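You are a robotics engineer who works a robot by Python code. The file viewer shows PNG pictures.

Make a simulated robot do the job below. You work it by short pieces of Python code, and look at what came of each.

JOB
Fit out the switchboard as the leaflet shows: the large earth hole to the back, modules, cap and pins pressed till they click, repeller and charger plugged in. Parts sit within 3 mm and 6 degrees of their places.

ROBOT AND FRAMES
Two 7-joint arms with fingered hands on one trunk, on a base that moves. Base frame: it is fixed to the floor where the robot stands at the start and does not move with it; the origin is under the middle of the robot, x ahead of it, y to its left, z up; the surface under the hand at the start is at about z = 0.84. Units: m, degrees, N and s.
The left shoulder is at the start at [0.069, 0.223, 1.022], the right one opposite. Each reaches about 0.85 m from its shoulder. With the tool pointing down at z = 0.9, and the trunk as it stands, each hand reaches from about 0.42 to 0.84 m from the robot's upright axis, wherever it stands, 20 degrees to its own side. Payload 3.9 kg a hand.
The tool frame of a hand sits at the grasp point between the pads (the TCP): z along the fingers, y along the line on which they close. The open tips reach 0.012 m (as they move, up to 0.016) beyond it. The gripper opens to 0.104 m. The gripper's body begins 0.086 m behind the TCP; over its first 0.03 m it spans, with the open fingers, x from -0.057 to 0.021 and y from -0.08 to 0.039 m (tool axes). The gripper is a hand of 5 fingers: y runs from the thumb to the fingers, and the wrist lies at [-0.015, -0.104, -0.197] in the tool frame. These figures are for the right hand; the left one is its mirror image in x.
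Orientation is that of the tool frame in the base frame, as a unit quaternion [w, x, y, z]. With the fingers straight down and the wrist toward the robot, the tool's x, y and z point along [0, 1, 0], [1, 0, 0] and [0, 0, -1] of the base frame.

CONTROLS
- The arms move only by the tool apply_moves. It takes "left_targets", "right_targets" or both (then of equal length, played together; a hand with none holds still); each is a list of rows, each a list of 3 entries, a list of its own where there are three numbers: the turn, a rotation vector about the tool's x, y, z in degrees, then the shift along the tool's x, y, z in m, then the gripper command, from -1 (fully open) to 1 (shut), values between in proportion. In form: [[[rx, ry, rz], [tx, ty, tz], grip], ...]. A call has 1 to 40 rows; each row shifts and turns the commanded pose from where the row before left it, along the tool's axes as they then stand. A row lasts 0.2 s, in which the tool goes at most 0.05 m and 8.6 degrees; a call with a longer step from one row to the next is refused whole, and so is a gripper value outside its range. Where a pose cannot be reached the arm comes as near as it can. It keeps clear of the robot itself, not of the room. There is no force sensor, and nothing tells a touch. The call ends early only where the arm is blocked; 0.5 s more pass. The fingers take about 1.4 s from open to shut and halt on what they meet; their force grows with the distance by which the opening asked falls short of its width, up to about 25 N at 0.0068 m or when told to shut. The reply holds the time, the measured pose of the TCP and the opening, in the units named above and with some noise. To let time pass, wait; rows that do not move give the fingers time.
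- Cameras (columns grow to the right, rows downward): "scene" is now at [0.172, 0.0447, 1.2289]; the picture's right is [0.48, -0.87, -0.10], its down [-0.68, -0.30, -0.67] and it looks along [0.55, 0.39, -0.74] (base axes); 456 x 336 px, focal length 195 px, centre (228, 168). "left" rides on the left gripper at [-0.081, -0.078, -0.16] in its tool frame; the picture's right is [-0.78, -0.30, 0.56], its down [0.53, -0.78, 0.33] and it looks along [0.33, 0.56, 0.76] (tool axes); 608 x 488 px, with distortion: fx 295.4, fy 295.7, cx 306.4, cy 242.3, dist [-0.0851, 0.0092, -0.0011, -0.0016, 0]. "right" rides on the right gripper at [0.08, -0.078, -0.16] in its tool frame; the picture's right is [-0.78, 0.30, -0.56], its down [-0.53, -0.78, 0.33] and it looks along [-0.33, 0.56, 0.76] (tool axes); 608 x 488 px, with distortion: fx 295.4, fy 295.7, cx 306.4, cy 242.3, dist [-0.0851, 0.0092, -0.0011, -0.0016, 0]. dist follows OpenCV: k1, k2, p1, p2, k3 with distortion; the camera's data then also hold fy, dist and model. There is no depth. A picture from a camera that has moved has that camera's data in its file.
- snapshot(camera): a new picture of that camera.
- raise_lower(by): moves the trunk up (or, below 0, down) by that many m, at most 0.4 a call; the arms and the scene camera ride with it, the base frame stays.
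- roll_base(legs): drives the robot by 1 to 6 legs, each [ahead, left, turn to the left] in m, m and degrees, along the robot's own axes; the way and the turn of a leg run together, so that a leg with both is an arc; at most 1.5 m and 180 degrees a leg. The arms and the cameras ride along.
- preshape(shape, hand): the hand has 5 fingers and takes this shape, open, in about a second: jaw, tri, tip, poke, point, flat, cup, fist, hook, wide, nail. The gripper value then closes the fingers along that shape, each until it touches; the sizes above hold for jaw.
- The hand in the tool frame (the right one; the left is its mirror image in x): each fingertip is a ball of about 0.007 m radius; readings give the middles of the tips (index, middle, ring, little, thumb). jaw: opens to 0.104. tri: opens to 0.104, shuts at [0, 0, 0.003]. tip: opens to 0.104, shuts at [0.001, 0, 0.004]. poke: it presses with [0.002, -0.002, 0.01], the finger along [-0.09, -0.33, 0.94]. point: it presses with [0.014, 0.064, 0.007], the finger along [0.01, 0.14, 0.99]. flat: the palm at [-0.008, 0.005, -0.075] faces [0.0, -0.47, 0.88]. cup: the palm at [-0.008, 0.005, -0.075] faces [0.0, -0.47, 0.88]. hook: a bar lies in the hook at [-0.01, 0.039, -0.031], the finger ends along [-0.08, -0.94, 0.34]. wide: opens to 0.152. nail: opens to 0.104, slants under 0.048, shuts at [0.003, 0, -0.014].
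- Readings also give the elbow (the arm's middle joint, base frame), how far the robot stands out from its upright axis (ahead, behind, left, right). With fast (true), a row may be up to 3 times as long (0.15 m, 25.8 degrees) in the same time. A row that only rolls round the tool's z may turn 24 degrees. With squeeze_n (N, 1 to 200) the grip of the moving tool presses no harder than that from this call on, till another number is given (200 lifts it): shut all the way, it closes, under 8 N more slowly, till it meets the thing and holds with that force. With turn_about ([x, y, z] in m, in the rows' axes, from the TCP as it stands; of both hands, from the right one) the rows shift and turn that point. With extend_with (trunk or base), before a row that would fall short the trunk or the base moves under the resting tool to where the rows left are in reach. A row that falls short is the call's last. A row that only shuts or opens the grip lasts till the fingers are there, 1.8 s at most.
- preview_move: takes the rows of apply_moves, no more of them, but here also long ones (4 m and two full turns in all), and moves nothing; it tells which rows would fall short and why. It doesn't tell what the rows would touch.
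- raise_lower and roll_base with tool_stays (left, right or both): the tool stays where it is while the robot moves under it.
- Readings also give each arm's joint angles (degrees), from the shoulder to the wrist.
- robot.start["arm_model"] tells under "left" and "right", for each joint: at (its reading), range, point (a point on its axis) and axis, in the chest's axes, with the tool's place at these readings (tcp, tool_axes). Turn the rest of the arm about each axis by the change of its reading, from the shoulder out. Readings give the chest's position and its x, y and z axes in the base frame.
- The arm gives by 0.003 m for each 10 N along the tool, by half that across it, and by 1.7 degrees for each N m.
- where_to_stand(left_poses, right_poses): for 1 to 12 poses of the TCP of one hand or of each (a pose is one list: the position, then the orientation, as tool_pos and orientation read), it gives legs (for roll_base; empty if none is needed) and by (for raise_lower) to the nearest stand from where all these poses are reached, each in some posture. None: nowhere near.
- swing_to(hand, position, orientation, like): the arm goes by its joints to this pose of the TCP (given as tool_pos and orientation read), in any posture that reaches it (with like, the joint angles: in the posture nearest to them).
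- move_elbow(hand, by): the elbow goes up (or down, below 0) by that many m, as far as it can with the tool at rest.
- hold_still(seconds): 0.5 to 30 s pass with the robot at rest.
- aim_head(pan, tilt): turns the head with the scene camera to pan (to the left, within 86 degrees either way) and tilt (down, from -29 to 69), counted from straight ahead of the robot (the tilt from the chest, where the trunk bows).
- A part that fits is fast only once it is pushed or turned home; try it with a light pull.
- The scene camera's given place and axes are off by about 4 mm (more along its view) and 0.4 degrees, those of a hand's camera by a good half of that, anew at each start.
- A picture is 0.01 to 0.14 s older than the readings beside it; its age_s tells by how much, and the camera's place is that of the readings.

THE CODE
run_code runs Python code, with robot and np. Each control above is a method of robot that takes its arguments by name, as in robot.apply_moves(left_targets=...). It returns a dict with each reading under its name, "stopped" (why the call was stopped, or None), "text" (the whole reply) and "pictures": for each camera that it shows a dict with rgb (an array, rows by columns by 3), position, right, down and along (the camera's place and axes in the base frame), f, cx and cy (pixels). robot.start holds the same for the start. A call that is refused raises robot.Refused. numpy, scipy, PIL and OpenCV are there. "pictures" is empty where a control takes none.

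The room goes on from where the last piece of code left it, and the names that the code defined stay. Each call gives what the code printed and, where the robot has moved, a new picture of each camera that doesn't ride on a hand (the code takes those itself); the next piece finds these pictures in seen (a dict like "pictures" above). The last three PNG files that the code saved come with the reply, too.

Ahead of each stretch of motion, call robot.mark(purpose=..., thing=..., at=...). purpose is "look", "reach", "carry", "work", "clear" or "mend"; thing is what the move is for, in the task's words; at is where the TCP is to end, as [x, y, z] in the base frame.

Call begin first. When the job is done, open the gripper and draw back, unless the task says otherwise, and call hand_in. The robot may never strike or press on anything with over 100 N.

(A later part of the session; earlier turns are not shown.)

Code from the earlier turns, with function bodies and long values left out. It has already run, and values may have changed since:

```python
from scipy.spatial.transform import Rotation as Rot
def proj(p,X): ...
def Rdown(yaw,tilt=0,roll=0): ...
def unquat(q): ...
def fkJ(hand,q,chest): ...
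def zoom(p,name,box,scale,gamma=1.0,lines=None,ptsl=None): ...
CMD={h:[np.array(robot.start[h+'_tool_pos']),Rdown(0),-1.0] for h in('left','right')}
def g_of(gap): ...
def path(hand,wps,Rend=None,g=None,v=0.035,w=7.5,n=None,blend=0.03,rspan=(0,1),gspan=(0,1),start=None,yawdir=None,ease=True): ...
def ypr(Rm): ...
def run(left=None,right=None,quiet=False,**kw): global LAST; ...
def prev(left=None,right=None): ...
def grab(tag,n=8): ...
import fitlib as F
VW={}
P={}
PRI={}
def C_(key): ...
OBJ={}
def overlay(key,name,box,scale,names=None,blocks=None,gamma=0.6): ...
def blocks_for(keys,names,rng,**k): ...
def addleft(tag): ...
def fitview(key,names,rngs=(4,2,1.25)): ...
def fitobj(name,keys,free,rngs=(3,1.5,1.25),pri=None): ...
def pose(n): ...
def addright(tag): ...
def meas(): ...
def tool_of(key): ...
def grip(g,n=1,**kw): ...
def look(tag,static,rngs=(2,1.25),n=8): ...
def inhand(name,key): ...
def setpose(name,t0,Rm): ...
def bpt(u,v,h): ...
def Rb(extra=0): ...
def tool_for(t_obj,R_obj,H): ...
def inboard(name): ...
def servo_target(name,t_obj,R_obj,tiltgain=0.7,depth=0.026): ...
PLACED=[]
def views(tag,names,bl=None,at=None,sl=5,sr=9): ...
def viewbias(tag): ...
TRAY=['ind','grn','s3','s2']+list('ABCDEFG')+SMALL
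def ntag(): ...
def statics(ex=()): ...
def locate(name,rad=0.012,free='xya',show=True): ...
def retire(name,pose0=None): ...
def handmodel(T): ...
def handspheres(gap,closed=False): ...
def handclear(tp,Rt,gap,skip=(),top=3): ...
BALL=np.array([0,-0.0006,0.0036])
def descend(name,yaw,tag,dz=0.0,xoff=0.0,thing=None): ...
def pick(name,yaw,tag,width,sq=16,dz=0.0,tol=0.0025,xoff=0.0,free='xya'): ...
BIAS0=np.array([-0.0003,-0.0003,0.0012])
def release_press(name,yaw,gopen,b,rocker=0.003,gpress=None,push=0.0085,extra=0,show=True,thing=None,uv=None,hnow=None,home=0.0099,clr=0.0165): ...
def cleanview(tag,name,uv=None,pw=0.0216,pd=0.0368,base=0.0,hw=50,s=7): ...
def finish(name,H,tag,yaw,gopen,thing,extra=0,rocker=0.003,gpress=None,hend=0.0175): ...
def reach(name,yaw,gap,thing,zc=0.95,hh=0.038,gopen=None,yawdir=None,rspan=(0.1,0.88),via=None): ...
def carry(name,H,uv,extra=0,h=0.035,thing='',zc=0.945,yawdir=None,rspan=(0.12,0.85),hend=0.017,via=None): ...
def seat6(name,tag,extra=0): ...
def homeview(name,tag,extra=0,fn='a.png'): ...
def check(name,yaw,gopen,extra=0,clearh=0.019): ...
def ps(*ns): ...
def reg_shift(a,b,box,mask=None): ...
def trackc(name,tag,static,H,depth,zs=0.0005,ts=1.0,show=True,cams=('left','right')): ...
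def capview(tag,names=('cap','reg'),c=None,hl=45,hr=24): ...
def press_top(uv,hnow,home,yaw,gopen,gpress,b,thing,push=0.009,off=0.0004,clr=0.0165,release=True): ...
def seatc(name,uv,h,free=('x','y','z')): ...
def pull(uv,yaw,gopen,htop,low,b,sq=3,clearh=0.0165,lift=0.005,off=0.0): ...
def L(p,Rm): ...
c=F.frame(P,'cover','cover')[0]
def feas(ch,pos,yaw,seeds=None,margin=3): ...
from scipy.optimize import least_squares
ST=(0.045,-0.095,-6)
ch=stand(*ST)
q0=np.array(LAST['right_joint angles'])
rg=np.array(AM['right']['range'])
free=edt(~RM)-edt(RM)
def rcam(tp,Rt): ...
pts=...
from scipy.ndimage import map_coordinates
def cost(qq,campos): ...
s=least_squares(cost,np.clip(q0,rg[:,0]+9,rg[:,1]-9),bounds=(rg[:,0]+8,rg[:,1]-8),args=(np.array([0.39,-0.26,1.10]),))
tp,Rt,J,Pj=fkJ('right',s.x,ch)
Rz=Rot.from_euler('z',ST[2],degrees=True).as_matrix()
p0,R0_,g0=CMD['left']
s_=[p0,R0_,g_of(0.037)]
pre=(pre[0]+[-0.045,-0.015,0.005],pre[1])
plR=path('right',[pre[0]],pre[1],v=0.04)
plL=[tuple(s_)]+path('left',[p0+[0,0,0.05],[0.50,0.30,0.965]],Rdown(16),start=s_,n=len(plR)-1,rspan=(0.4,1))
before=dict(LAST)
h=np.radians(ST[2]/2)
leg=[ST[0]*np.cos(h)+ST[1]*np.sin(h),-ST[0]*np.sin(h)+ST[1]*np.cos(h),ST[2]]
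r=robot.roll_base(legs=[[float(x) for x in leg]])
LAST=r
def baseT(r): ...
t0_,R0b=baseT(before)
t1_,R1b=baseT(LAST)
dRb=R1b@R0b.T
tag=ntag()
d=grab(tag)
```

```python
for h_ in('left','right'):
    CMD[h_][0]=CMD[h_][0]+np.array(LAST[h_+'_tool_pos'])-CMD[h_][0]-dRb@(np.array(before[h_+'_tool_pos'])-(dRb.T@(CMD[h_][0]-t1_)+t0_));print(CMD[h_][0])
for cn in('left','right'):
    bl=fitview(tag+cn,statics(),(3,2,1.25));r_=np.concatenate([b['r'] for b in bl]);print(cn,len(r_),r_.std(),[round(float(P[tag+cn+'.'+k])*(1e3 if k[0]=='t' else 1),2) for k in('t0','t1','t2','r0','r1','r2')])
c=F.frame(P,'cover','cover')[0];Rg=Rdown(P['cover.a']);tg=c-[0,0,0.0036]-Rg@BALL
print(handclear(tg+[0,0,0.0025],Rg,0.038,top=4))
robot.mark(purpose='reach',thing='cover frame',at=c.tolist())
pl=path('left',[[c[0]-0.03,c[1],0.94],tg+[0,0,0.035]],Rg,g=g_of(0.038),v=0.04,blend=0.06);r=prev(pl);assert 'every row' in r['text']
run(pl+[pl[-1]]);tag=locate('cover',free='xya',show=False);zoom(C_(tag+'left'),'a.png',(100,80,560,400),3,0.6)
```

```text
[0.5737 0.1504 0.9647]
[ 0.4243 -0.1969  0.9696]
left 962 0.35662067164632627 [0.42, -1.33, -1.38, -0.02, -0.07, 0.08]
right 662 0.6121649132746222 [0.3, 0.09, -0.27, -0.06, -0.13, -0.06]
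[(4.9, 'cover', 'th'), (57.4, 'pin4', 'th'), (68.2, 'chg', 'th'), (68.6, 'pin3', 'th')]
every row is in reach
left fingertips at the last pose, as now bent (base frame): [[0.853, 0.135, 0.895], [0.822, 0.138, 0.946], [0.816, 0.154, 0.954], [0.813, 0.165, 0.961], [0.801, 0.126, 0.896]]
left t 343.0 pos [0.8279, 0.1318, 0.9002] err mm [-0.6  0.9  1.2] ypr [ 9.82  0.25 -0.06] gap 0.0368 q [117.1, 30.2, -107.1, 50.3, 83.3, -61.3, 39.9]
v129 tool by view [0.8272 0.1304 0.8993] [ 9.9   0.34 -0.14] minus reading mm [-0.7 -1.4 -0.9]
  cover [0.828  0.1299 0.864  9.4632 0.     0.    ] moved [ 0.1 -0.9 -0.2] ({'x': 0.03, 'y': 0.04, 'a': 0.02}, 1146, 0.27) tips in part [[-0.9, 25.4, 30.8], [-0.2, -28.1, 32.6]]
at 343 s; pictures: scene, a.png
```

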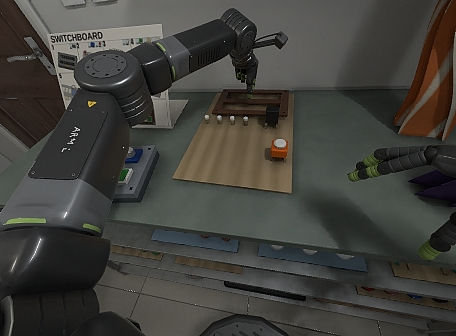

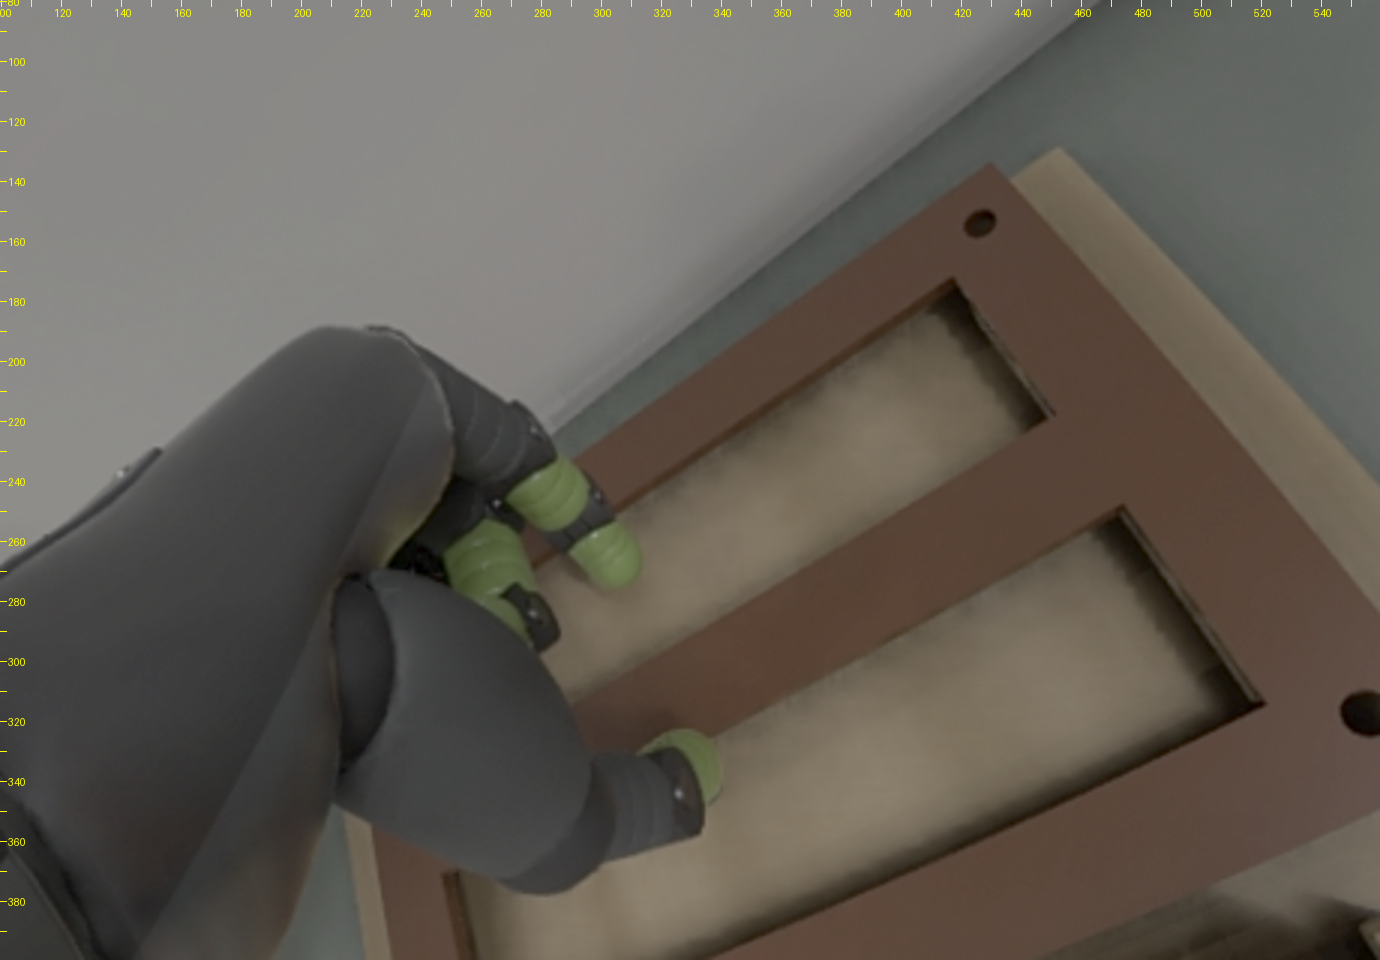

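```python
keys=['v119left','v120left','v128left','v129left','v112left','v128right','v129right','v122right']
vk=[k+'.%s%d'%(a,i) for k in keys for a in 'tr' for i in range(3)]
dims=['Ct','Cw','Cd','Cv','Cpr','Cpu','Cpv','CW','CD'];P0=dict(P)
pri=dict(PRI);pri.update({'CW':(0.25,0.0003),'CD':(0.165,0.0003),'Cpu':(0.113,0.0003),'Cpv':(0.068,0.0003),'Cv':(0.036,0.0003)})
for rng in(2,1.5,1.25):
    bl=blocks_for(keys,['cover','pin1','pin2','pin3','pin4','chg','rep'],rng)+blocks_for(['v128left','v128right','v129right'],['board']+PLACED,rng)
    sd=F.solve(P,bl,vk+dims+['cover.x','cover.y','cover.z','cover.a'],pri,proj,c=max(0.5,rng/2))
print({k:(round(float(P[k])*1e3,2),round(float(sd[k])*1e3,2)) for k in dims},pose('cover'))
for k in keys:
    r_=np.concatenate([b['r'] for b in bl if b['view'] is VW[k] and b['name']=='cover'] or [[0]]);print(k,len(r_),round(float(r_.std()),2),[round(float(P[k+'.'+j])*(1e3 if j[0]=='t' else 1),2) for j in('t0','t1','t2','r0','r1','r2')])
overlay('v129left','a.png',(380,120,580,340),6,['cover'],bl)
print({k:round(float(P[k])*1e3,2) for k in('W1','W2','D','pitch','rh','rw','rd','lh','gh','vb','vf')})
tp,Rt=tool_of('v129left');print(tp,viewbias('v129'))
```

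```text
{'Ct': (0.33, 10.0), 'Cw': (200.2, 0.15), 'Cd': (46.94, 0.11), 'Cv': (36.02, 0.04), 'Cpr': (4.04, 0.05), 'Cpu': (113.01, 0.09), 'Cpv': (68.07, 0.09), 'CW': (249.96, 0.13), 'CD': (165.12, 0.13)} [0.8284 0.1309 0.8639 9.6097 0.     0.    ]
v119left 409 0.18 [0.09, 0.13, 0.39, 0.03, -0.05, -0.07]
v120left 562 0.14 [-0.34, -0.02, -0.37, -0.05, 0.07, -0.01]
v128left 483 0.23 [0.52, -1.29, -1.39, -0.04, -0.05, 0.09]
v129left 849 0.12 [0.47, -0.4, 0.19, 0.08, 0.11, 0.14]
v112left 115 0.35 [0.05, -1.27, 0.5, -0.23, -0.02, -0.03]
v128right 384 0.16 [0.27, 0.09, -0.27, -0.08, -0.15, -0.03]
v129right 337 0.19 [0.0, 0.07, 0.01, -0.01, -0.09, -0.03]
v122right 415 0.17 [-0.06, 0.25, -0.13, 0.06, -0.02, -0.0]
{'W1': 22.77, 'W2': 48.02, 'D': 44.46, 'pitch': 25.0, 'rh': 3.0, 'rw': 19.0, 'rd': 37.0, 'lh': 0.6, 'gh': 0.8, 'vb': 36.0, 'vf': -36.0}
[0.8275 0.1312 0.8993] [-0.001   0.0003  0.0003]
at 343 s; pictures: a.png
```

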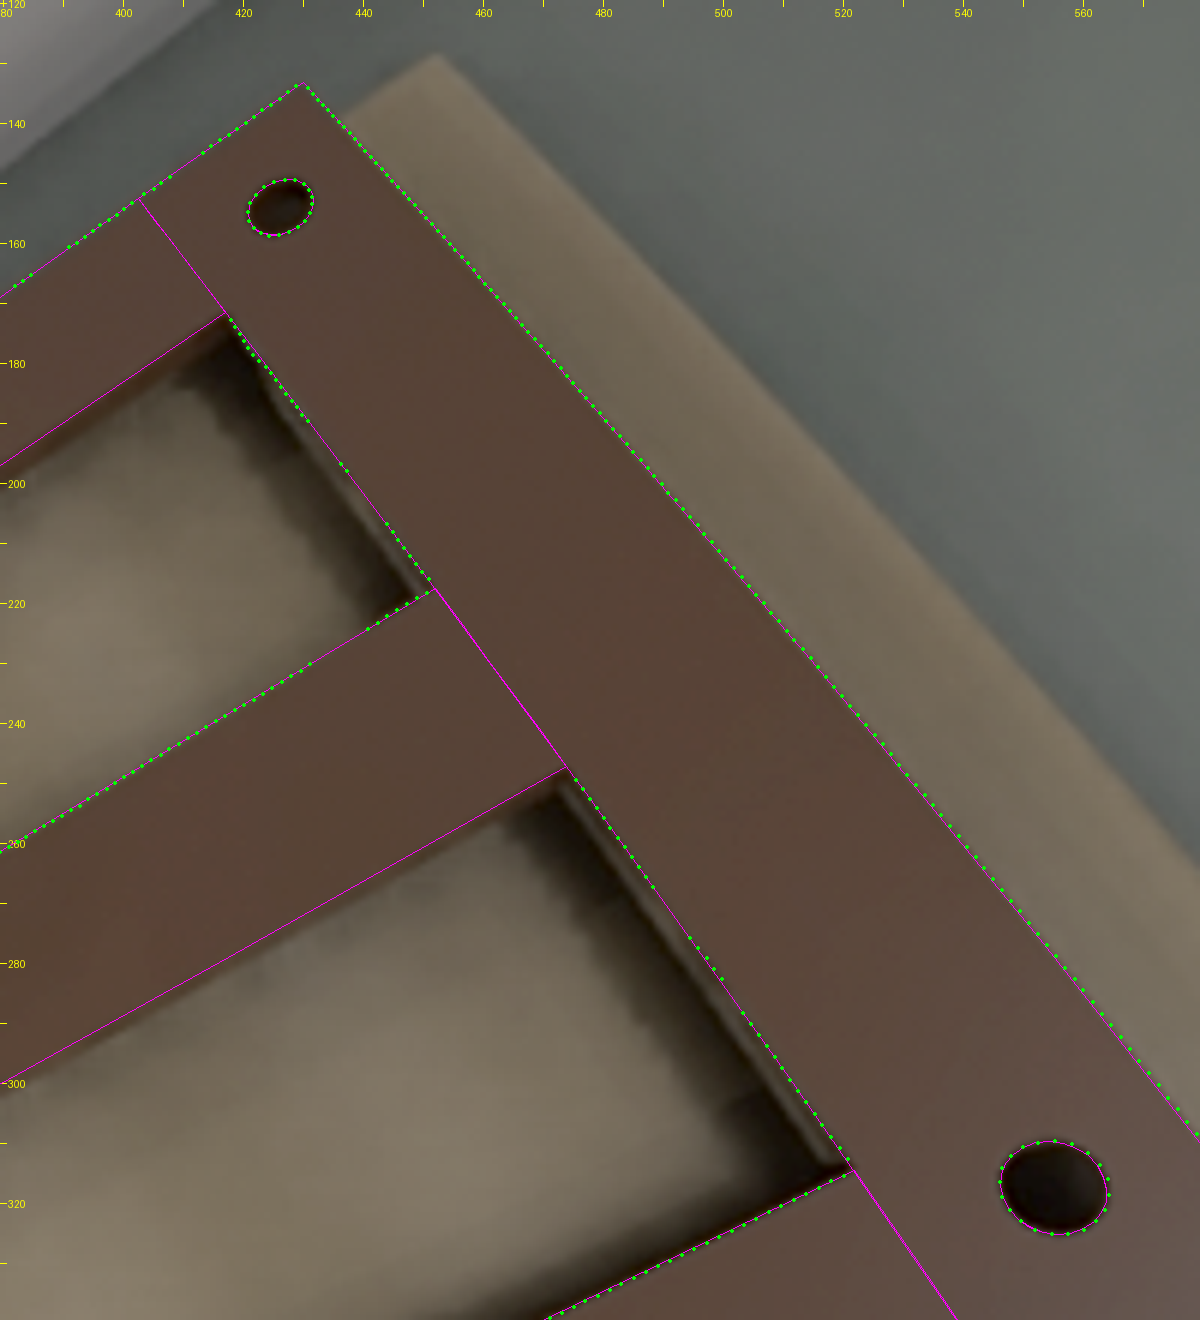

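```python
P.update({'Cw':0.2001,'Cd':0.047,'Cv':0.036,'Cpr':0.004,'Cpu':0.113,'Cpv':0.068,'CW':0.25,'CD':0.165,'Ct':0.004})
c,Rc=F.frame(P,'cover','cover');hs=np.arange(0.003,-0.0101,-0.0005)
for key,v,us in(('v120left',-0.0825,(0.10,0.12)),('v119left',-0.0825,(0.10,0.12)),('v129left',0.0595,(0.02,0.07)),('v129left',-0.0125,(0.02,0.07))):
    q=C_(key);o=[]
    for h_ in hs:
        uv=proj(q,c+np.array([[u,v,h_] for u in np.linspace(*us,40)])@Rc.T)
        o.append([map_coordinates(q['rgb'][...,k].astype(float),[uv[:,1],uv[:,0]],order=3).mean() for k in range(3)])
    o=np.array(o);print(key);print(' h ',' '.join('%4.1f'%(x*1e3) for x in hs));print(' R ',' '.join('%4.0f'%x for x in o[:,0]));print(' G ',' '.join('%4.0f'%x for x in o[:,1]))
```

```text
v120left
 h   3.0  2.5  2.0  1.5  1.0  0.5  0.0 -0.5 -1.0 -1.5 -2.0 -2.5 -3.0 -3.5 -4.0 -4.5 -5.0 -5.5 -6.0 -6.5 -7.0 -7.5 -8.0 -8.5 -9.0 -9.5 -10.0
 R    43   43   43   43   42   40   36   32   29   27   27   27   26   26   25   26   27   28   29   29   29   29   30   32   34   36   39
 G    28   28   28   28   28   26   23   20   17   16   16   17   17   16   17   18   20   21   23   23   24   24   25   26   28   30   33
v119left
 h   3.0  2.5  2.0  1.5  1.0  0.5  0.0 -0.5 -1.0 -1.5 -2.0 -2.5 -3.0 -3.5 -4.0 -4.5 -5.0 -5.5 -6.0 -6.5 -7.0 -7.5 -8.0 -8.5 -9.0 -9.5 -10.0
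 R    43   43   43   43   42   40   37   34   32   30   28   28   27   28   29   32   35   38   41   42   43   44   45   45   46   47   48
 G    27   28   28   28   27   26   24   21   20   18   18   18   18   19   21   24   27   31   33   35   36   37   38   38   39   40   41
v129left
 h   3.0  2.5  2.0  1.5  1.0  0.5  0.0 -0.5 -1.0 -1.5 -2.0 -2.5 -3.0 -3.5 -4.0 -4.5 -5.0 -5.5 -6.0 -6.5 -7.0 -7.5 -8.0 -8.5 -9.0 -9.5 -10.0
 R    43   43   43   43   42   39   36   33   30   29   28   28   28   28   29   31   33   35   37   37   38   38   38   38   39   40   42
 G    29   29   29   29   28   26   23   20   18   17   17   17   17   18   19   22   25   28   30   31   31   31   32   32   33   34   35
v129left
 h   3.0  2.5  2.0  1.5  1.0  0.5  0.0 -0.5 -1.0 -1.5 -2.0 -2.5 -3.0 -3.5 -4.0 -4.5 -5.0 -5.5 -6.0 -6.5 -7.0 -7.5 -8.0 -8.5 -9.0 -9.5 -10.0
 R    44   44   44   44   43   43   42   42   41   40   40   40   40   42   43   46   48   51   53   54   55   56   56   56   56   56   56
 G    29   29   29   29   29   29   28   28   28   28   28   28   29   31   33   36   39   41   44   46   47   48   48   48   48   48   48
at 343 s; pictures: none, as the robot has not moved
```

```python
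P['Ct']=0.0042;yaw=P['cover.a']-0.2
descend('cover',yaw,'v129',dz=0.0024)
tag=ntag();look(tag,statics(),(3,1.5,1.25))
tp,Rt=tool_of(tag+'left');t0,Rm=F.frame(P,'cover','cover');T=tp+np.array(LAST['left_fingertips'])[[0,4]]@Rt.T;print('tips in cover',np.round((T-t0)@Rm*1e3,1).tolist())
views(tag,['cover'],None,'cover')
```

```text
left t 344.0 pos [0.8298, 0.1307, 0.8662] err mm [ 0.1 -0.1  0.1] ypr [ 9.82  0.25 -0.06] gap 0.0368 q [114.0, 30.8, -107.1, 51.5, 81.1, -58.5, 42.1]
v130 tool by view [0.8293 0.1299 0.8662] [ 9.87  0.22 -0.  ] minus reading mm [-0.5 -0.8 -0. ]
tips in cover [[1.0, 26.8, -2.1], [1.5, -26.7, -0.4]]
at 344 s; pictures: scene, v_v130.png
```

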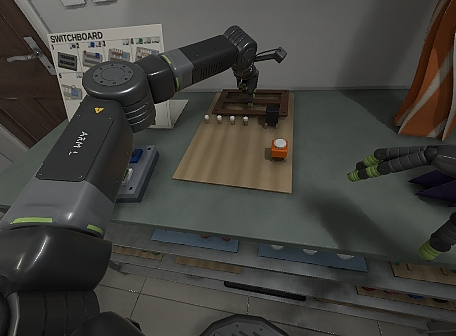

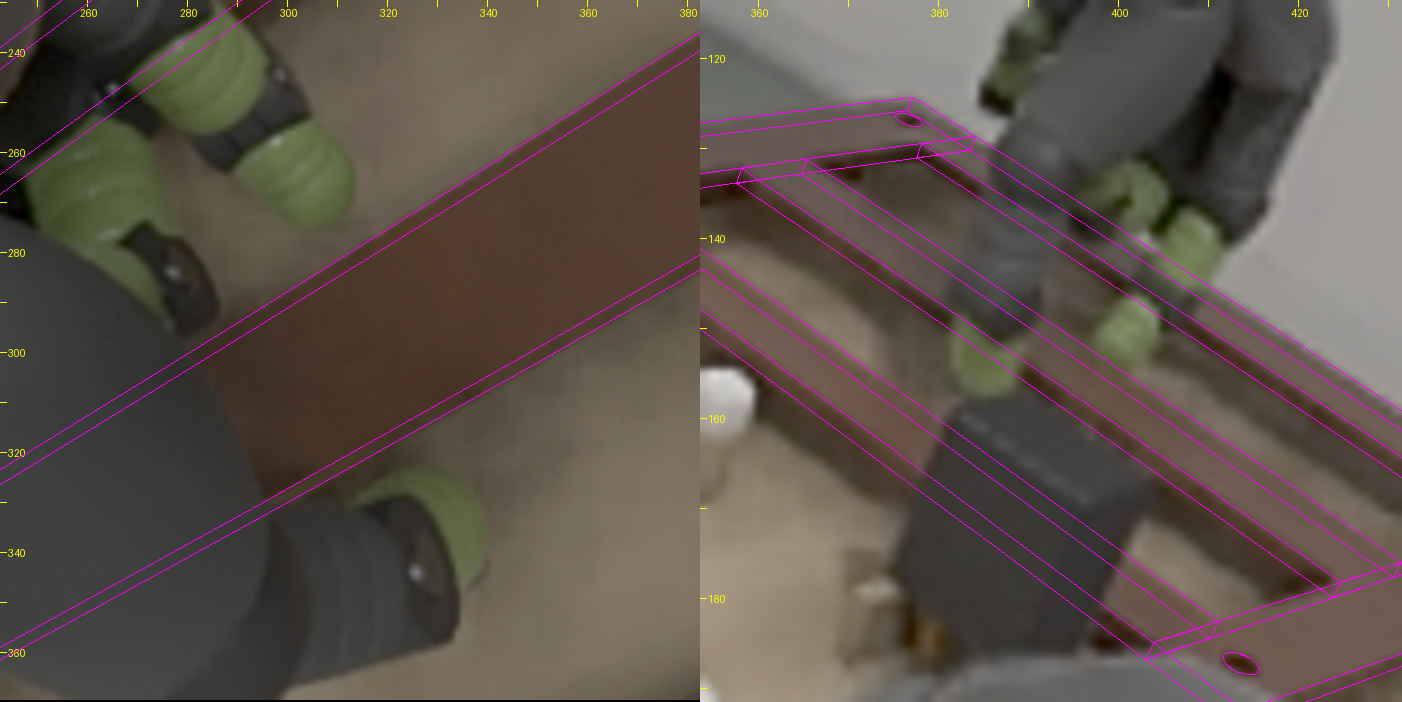

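```python
retire('cover')
r=grip(1.0,squeeze_n=22);T=LAST['left_fingertips'];print(T[0],T[4])
tag=ntag();look(tag,statics(['cover']),(3,1.5,1.25));o=fitobj('cover',[tag+'left',tag+'right'],['x','y','a'],(2.5,1.5,1.25));H=inhand('cover',tag+'left');print('inhand',np.round(H[0]*1e3,1),pose('cover'),o[1:])
assert 0.032<T[0][1]-T[4][1]<0.041
TRAY.remove('cover');robot.mark(purpose='carry',thing='cover frame',at=bpt(0,0,0.022).tolist())
p,Rt,g=CMD['left'];run([(p+[-0.0005*i,0,dz],Rt,g) for i,dz in enumerate((0.004,0.012,0.022,0.028,0.028))])
def trackcov(tag,H,rngs=(6,4,2.5,1.5,1.25),ts=3):
    setpose('cover',meas()[0]+meas()[1]@H[0],meas()[1]@H[1]);d=grab(tag);addleft(tag);addright(tag)
    tp,Rt=tool_of(tag+'left');setpose('cover',tp+Rt@H[0],Rt@H[1]);pri={'cover.z':(P['cover.z'],0.001),'cover.ru':(P['cover.ru'],ts),'cover.rv':(P['cover.rv'],ts)}
    o=fitobj('cover',[tag+'left'],['x','y','z','a','ru','rv'],rngs,pri=pri);H2=inhand('cover',tag+'left')
    for cn in('left','right'):
        try:fitview(tag+cn,statics(),(3,1.5,1.25))
        except Exception as e:print('no fit',cn,e)
    tp,Rt=tool_of(tag+'left');setpose('cover',tp+Rt@H2[0],Rt@H2[1]);print(tag,'tool',tp,ypr(Rt),'minus reading',np.round((tp-meas()[0])*1e3,1))
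    t,a,_=inboard('cover');print('  left only',np.round(t*1e3,2),a,'inhand',np.round(H2[0]*1e3,1),o[1:])
    return H2,o[0]
tag=ntag();H,bl=trackcov(tag,H);print(LAST['left_fingertips'][0],LAST['left_fingertips'][4])
overlay(tag+'left','a.png',(150,80,608,488),3,['cover'],bl);overlay(tag+'right','b.png',(300,90,480,200),7,['cover'],None)
```

```text
left t 345.6 pos [0.8296, 0.1306, 0.8661] err mm [-0.1 -0.2  0. ] ypr [ 9.82  0.25 -0.06] gap 0.0209 q [114.0, 30.8, -107.2, 51.6, 81.1, -58.5, 42.1]
[-0.0002, 0.0145, 0.0025] [0.0015, -0.018, 0.0026]
v131 tool by view [0.829  0.1299 0.8643] [ 9.9   0.3  -0.04] minus reading mm [-0.6 -0.7 -1.8]
inhand [ 2.  -0.3  0.4] [0.8284 0.1319 0.8639 7.4472 0.     0.    ] ({'x': 0.07, 'y': 0.08, 'a': 0.1}, 463, 0.69)
left t 347.0 pos [0.8265, 0.1309, 0.8941] err mm [-1.2  0.1  0. ] ypr [ 9.82  0.25 -0.06] gap 0.0209 q [116.3, 30.4, -107.2, 50.9, 82.7, -60.7, 40.7]
v132 tool [0.8262 0.1298 0.8929] [ 9.97  0.42 -0.04] minus reading [-0.3 -1.1 -1.2]
  left only [405.35 311.88  11.44] [-12.18  -0.06  -0.77] inhand [-0.1 -0.5  2.1] ({'x': 0.02, 'y': 0.04, 'z': 0.05, 'a': 0.02, 'ru': 0.07, 'rv': 0.06}, 1009, 0.27)
[-0.002, 0.0153, 0.0028] [-0.0008, -0.0176, 0.0033]
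at 347 s; pictures: scene, a.png, b.png
```

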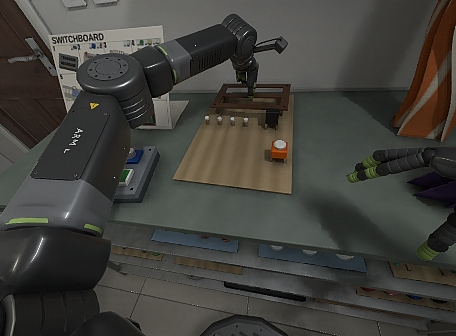

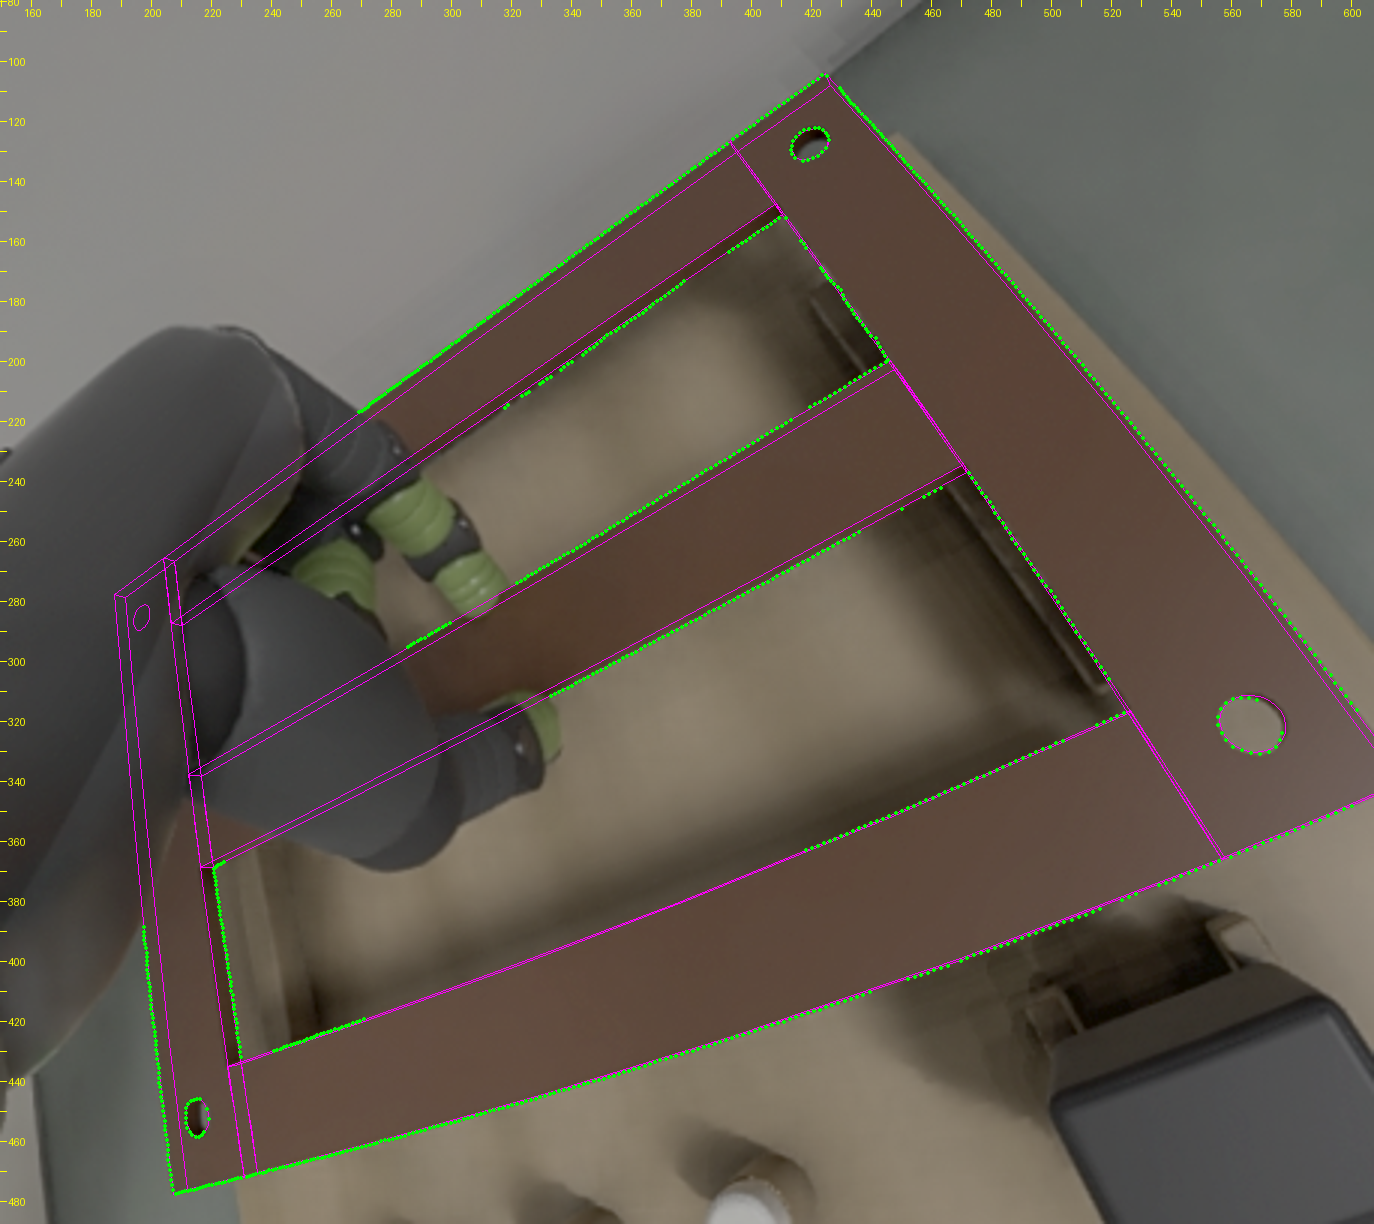

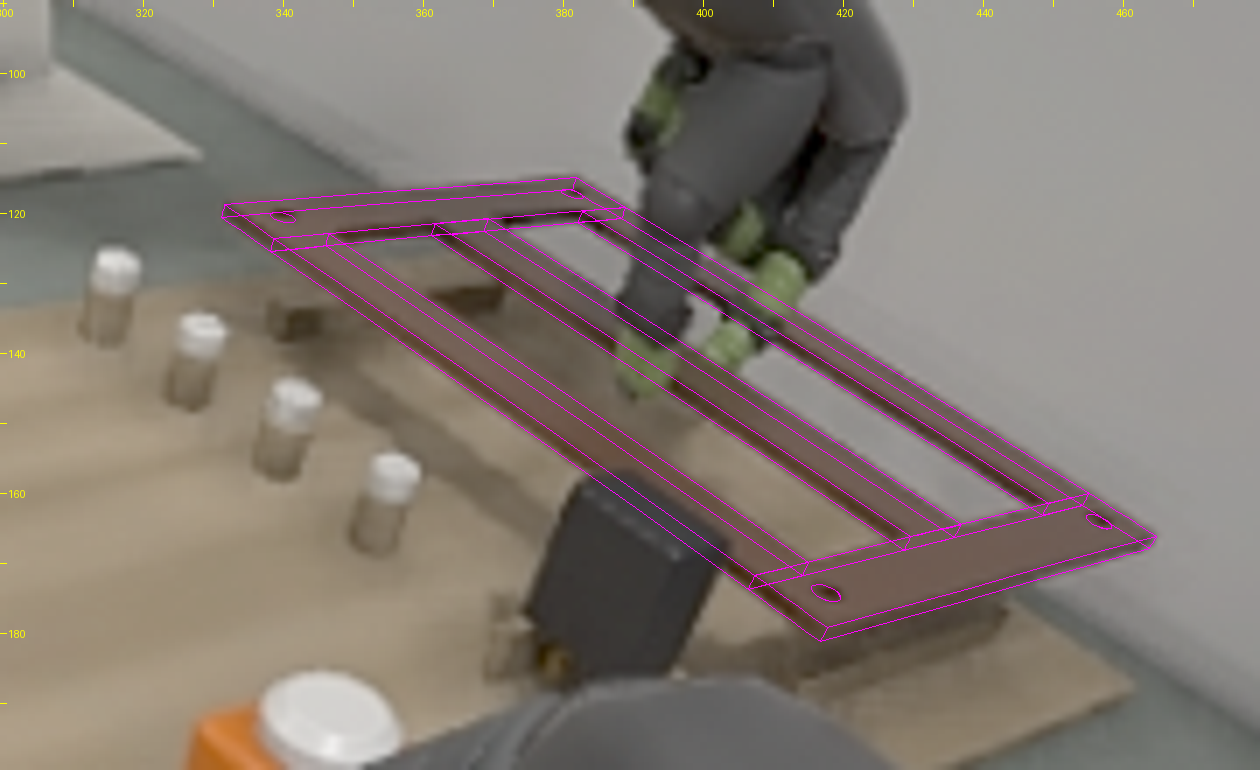

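```python
tp,Rt=tool_for(bpt(0,0,0.040),Rb(),H);print(tp,ypr(Rt));tp=tp-BIAS0*[1,1,0]
p0=CMD['left'][0]
pl=path('left',[[p0[0]-0.004,p0[1],0.95],[0.50,0.19,0.95],[tp[0],tp[1],0.95],tp],Rt,v=0.032,blend=0.035,rspan=(0.2,0.8))
A_,B_=np.array([0.64,0.355]),np.array([0.55,0.78]);dm=[]
for p,Rm,g in pl:
    t0=p+Rm@H[0];Rc=Rm@H[1];E_=np.array([t0+Rc@[u,v,0] for u in np.linspace(-.125,.125,26) for v in np.linspace(-.0825,.0825,18)])[:,:2]
    s=np.clip((E_-A_)@(B_-A_)/((B_-A_)@(B_-A_)),0,1);dm.append(np.linalg.norm(E_-A_-s[:,None]*(B_-A_),axis=1).min())
print(len(pl),'leaflet clearance',np.round(min(dm),3),[np.round(x[0],3).tolist() for x in pl[:4]]);r=prev(pl)
assert min(dm)>0.045 and 'every row' in r['text']
run(pl+[pl[-1]]);tag=ntag();H,bl=trackcov(tag,H);print(LAST['left_fingertips'][0],LAST['left_fingertips'][4])
overlay(tag+'left','a.png',(150,80,608,488),3,['cover','board','reg','grn','cap'],bl);overlay(tag+'right','b.png',(70,40,250,160),7,['cover','board'],None)
```

```text
[0.3948 0.4047 0.9215] [22.15  0.49  0.73]
22 leaflet clearance 0.042 [[0.827, 0.131, 0.908], [0.823, 0.131, 0.933], [0.799, 0.135, 0.949], [0.769, 0.141, 0.95]]
every row is in reach
left fingertips at the last pose, as now bent (base frame): [[0.407, 0.406, 0.919], [0.389, 0.409, 0.981], [0.38, 0.424, 0.988], [0.374, 0.434, 0.994], [0.376, 0.395, 0.919]]
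Traceback (most recent call last):
  File "code131", line 9, in <module>
    assert min(dm)>0.045 and 'every row' in r['text']
           ^^^^^^^^^^^^^^^^^^^^^^^^^^^^^^^^^^^^^^^^^^
AssertionError
at 347 s; pictures: scene
```

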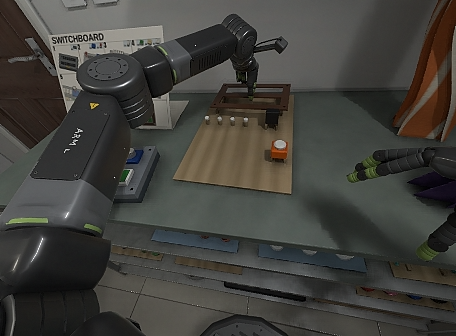

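```python
pl=path('left',[[p0[0]-0.004,p0[1],0.95],[0.50,0.16,0.95],[tp[0],tp[1],0.95],tp],Rt,v=0.032,blend=0.04,rspan=(0.35,0.85));dm=[]
for p,Rm,g in pl:
    t0=p+Rm@H[0];Rc=Rm@H[1];E_=np.array([t0+Rc@[u,v,0] for u in np.linspace(-.125,.125,26) for v in np.linspace(-.0825,.0825,18)])[:,:2]
    s=np.clip((E_-A_)@(B_-A_)/((B_-A_)@(B_-A_)),0,1);dm.append(np.linalg.norm(E_-A_-s[:,None]*(B_-A_),axis=1).min())
print(len(pl),'leaflet clearance',np.round(min(dm),3),[np.round(x[0],3).tolist() for x in pl[:4]]);r=prev(pl)
assert min(dm)>0.05 and 'every row' in r['text']
run(pl+[pl[-1]]);tag=ntag();H,bl=trackcov(tag,H);print(LAST['left_fingertips'][0],LAST['left_fingertips'][4])
overlay(tag+'left','a.png',(150,80,608,488),3,['cover','board','reg','grn','cap'],bl);overlay(tag+'right','b.png',(70,40,250,160),7,['cover','board'],None)
```

```text
22 leaflet clearance 0.065 [[0.827, 0.131, 0.908], [0.822, 0.131, 0.934], [0.796, 0.133, 0.949], [0.765, 0.136, 0.95]]
every row is in reach
left fingertips at the last pose, as now bent (base frame): [[0.407, 0.406, 0.919], [0.388, 0.409, 0.981], [0.38, 0.423, 0.988], [0.374, 0.434, 0.994], [0.376, 0.395, 0.919]]
left t 352.5 pos [0.3937, 0.4049, 0.9223] err mm [-1.4 -0.1  0.8] ypr [22.59  0.86  0.67] gap 0.0208 q [139.2, 118.7, -89.7, 127.2, 73.9, -97.3, 30.1]
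v133 tool [0.393  0.4042 0.9221] [22.46  0.7   0.64] minus reading [-0.7 -0.7 -0.2]
  left only [ 0.32 -1.42 40.64] [ 2.1  -1.31 -1.21] inhand [-0.5  0.   2.1] ({'x': 0.03, 'y': 0.04, 'z': 0.05, 'a': 0.02, 'ru': 0.07, 'rv': 0.06}, 1007, 0.29)
[-0.0021, 0.0169, 0.0035] [-0.0022, -0.0178, 0.0015]
at 353 s; pictures: scene, a.png, b.png
```

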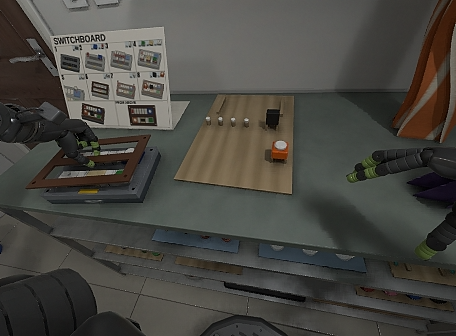

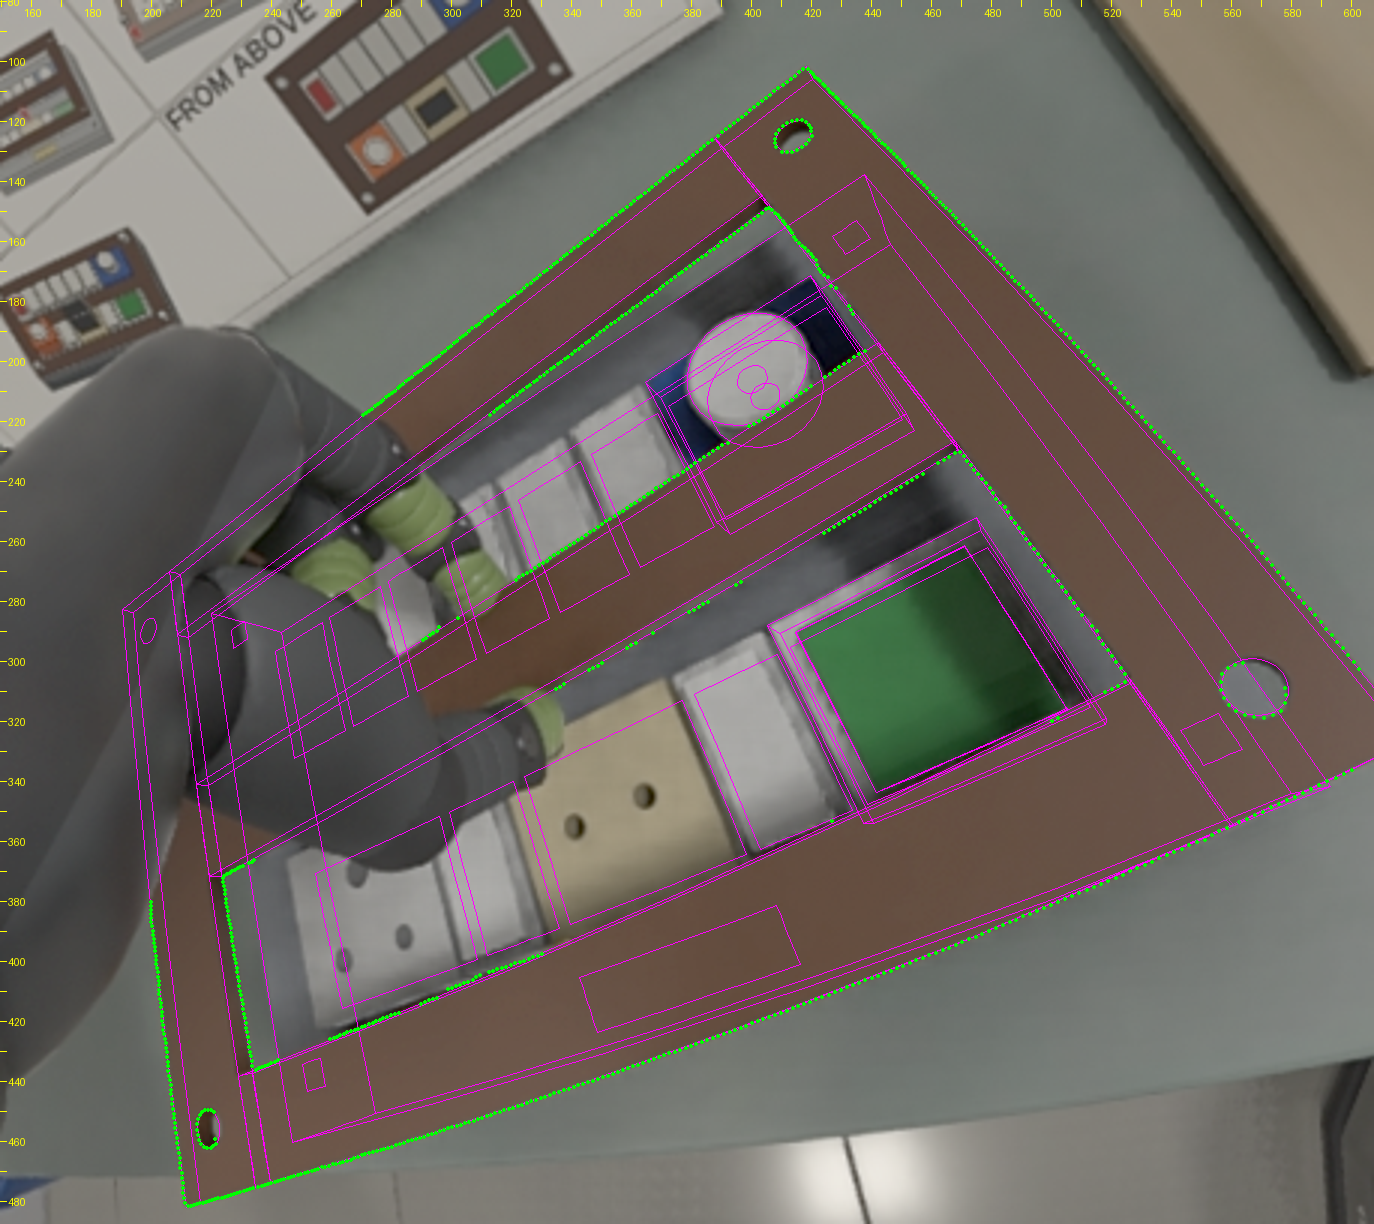

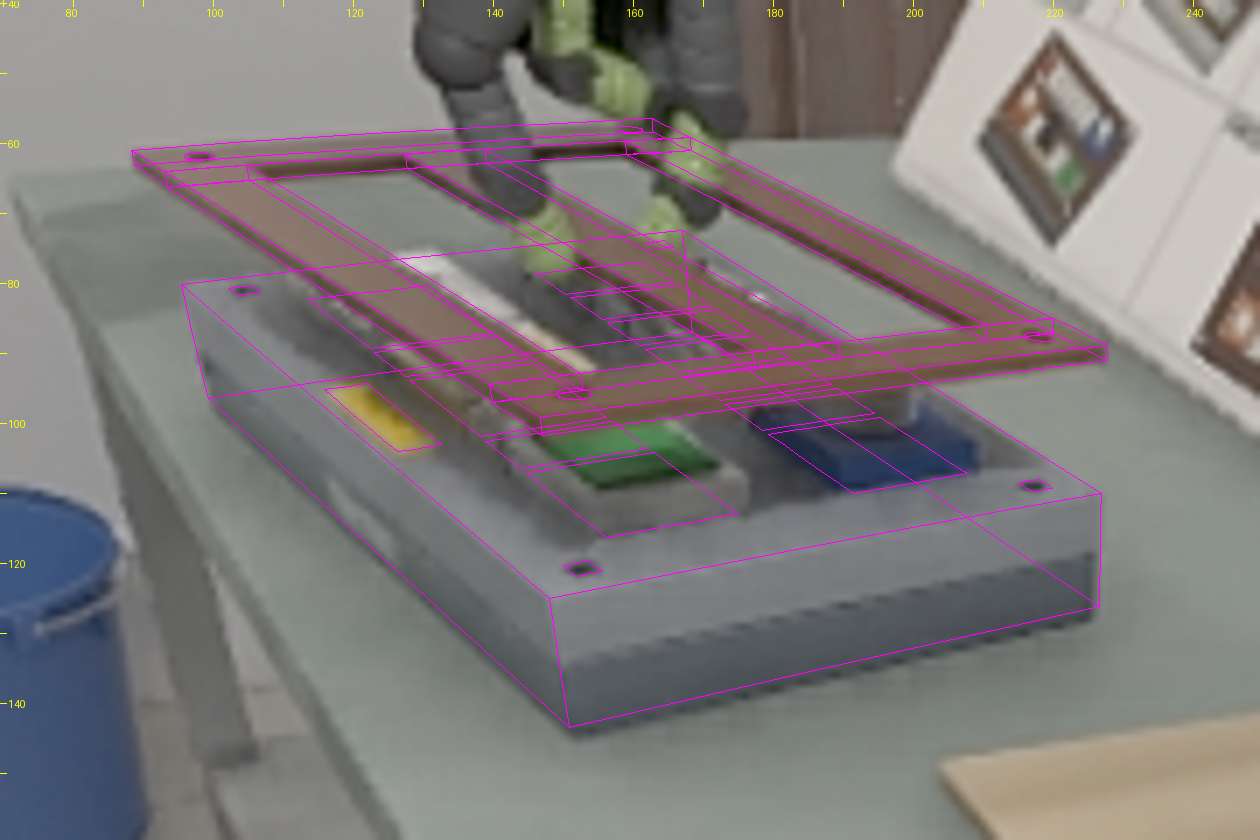

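```python
TH=8.2
def covpose(hz,th=TH,du=0.0,dv=0.0,dyaw=0.0):
    Rc=Rb(dyaw)@Rot.from_euler('y',th,degrees=True).as_matrix();return bpt(0.1248+du,dv,hz)-Rc@np.array([0.125,0,-0.0042]),Rc
def covreport():
    t0,Rc=F.frame(P,'cover','cover');tb,RB=F.frame(P,'board','board')
    for nm,x in(('R-front',[.125,-.0825,-.0042]),('R-back',[.125,.0825,-.0042]),('win R-front',[.1,-.0595,-.0042]),('win R-back',[.1,.0595,-.0042]),('bar centre',[0,0,-.0042]),('bar left',[-.1,0,-.0042])):
        print('   ',nm,np.round(RB.T@(t0+Rc@x-tb)*1e3,1))
def covrefine(tag):
    ks=[tag+'left',tag+'right'];vk=[k+'.%s%d'%(a,i) for k in ks for a in 'tr' for i in range(3)]
    for rng in(1.5,1.25):
        bl=blocks_for(ks,['cover']+statics(),rng);sd=F.solve(P,bl,vk+['cover.'+k for k in('x','y','z','a','ru','rv')],PRI,proj,c=0.5)
    t,a,_=inboard('cover');print('  both',np.round(t*1e3,2),a,{k[6:]:round(float(v)*(1 if F.isang(k) else 1e3),2) for k,v in sd.items() if k.startswith('cover')});covreport();return bl
bl=covrefine(tag)
tp,Rt=servo_target('cover',*covpose(0.0095),1.0,0.0);pl=path('left',[tp],Rt,n=5);r=prev(pl);assert 'every row' in r['text']
run(pl+[pl[-1]]);tag=ntag();H,bl=trackcov(tag,H);bl=covrefine(tag);print(LAST['left_fingertips'][0],LAST['left_fingertips'][4])
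overlay(tag+'left','a.png',(150,80,608,488),3,['cover','reg','grn','cap','s2','s3'],bl);overlay(tag+'right','b.png',(70,40,250,160),7,['cover'],None)
```

```text
both [ 0.27 -1.46 40.57] [ 2.14 -1.36 -1.25] {'x': 0.06, 'y': 0.07, 'z': 0.1, 'a': 0.04, 'ru': 0.06, 'rv': 0.05}
    R-front [128.3 -79.3  41. ]
    R-back [122.2  85.5  37. ]
    win R-front [102.5 -57.3  39.9]
    win R-back [98.1 61.6 37. ]
    bar centre [ 0.4 -1.6 36.4]
    bar left [-99.5  -5.3  34.3]
every row is in reach
left fingertips at the last pose, as now bent (base frame): [[0.41, 0.405, 0.91], [0.392, 0.398, 0.972], [0.385, 0.412, 0.982], [0.379, 0.421, 0.989], [0.378, 0.393, 0.91]]
left t 354.0 pos [0.3923, 0.401, 0.9144] err mm [-4.8 -2.9  1.9] ypr [20.14 -0.59 10.2 ] gap 0.0208 q [135.7, 117.7, -90.7, 132.3, 67.3, -97.1, 29.1]
v134 tool [0.3939 0.4013 0.9137] [20.13 -0.69  9.82] minus reading [ 1.6  0.3 -0.7]
  left only [ 3.08 -1.54 32.23] [ 0.06 -0.01  7.61] inhand [-0.6  0.   2. ] ({'x': 0.03, 'y': 0.04, 'z': 0.06, 'a': 0.02, 'ru': 0.08, 'rv': 0.06}, 922, 0.25)
  both [ 2.93 -1.5  32.  ] [0.1  0.03 7.65] {'x': 0.06, 'y': 0.06, 'z': 0.09, 'a': 0.04, 'ru': 0.07, 'rv': 0.05}
    R-front [126.4 -83.8  11.1]
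    R-back [126.1  81.2  11.2]
    win R-front [101.6 -60.8  14.4]
    win R-back [101.4  58.2  14.5]
    bar centre [ 2.4 -1.5 27.8]
    bar left [-96.7  -1.7  41.2]
[-0.0021, 0.0169, 0.0035] [-0.0022, -0.0178, 0.0015]
at 354 s; pictures: scene, a.png, b.png
```

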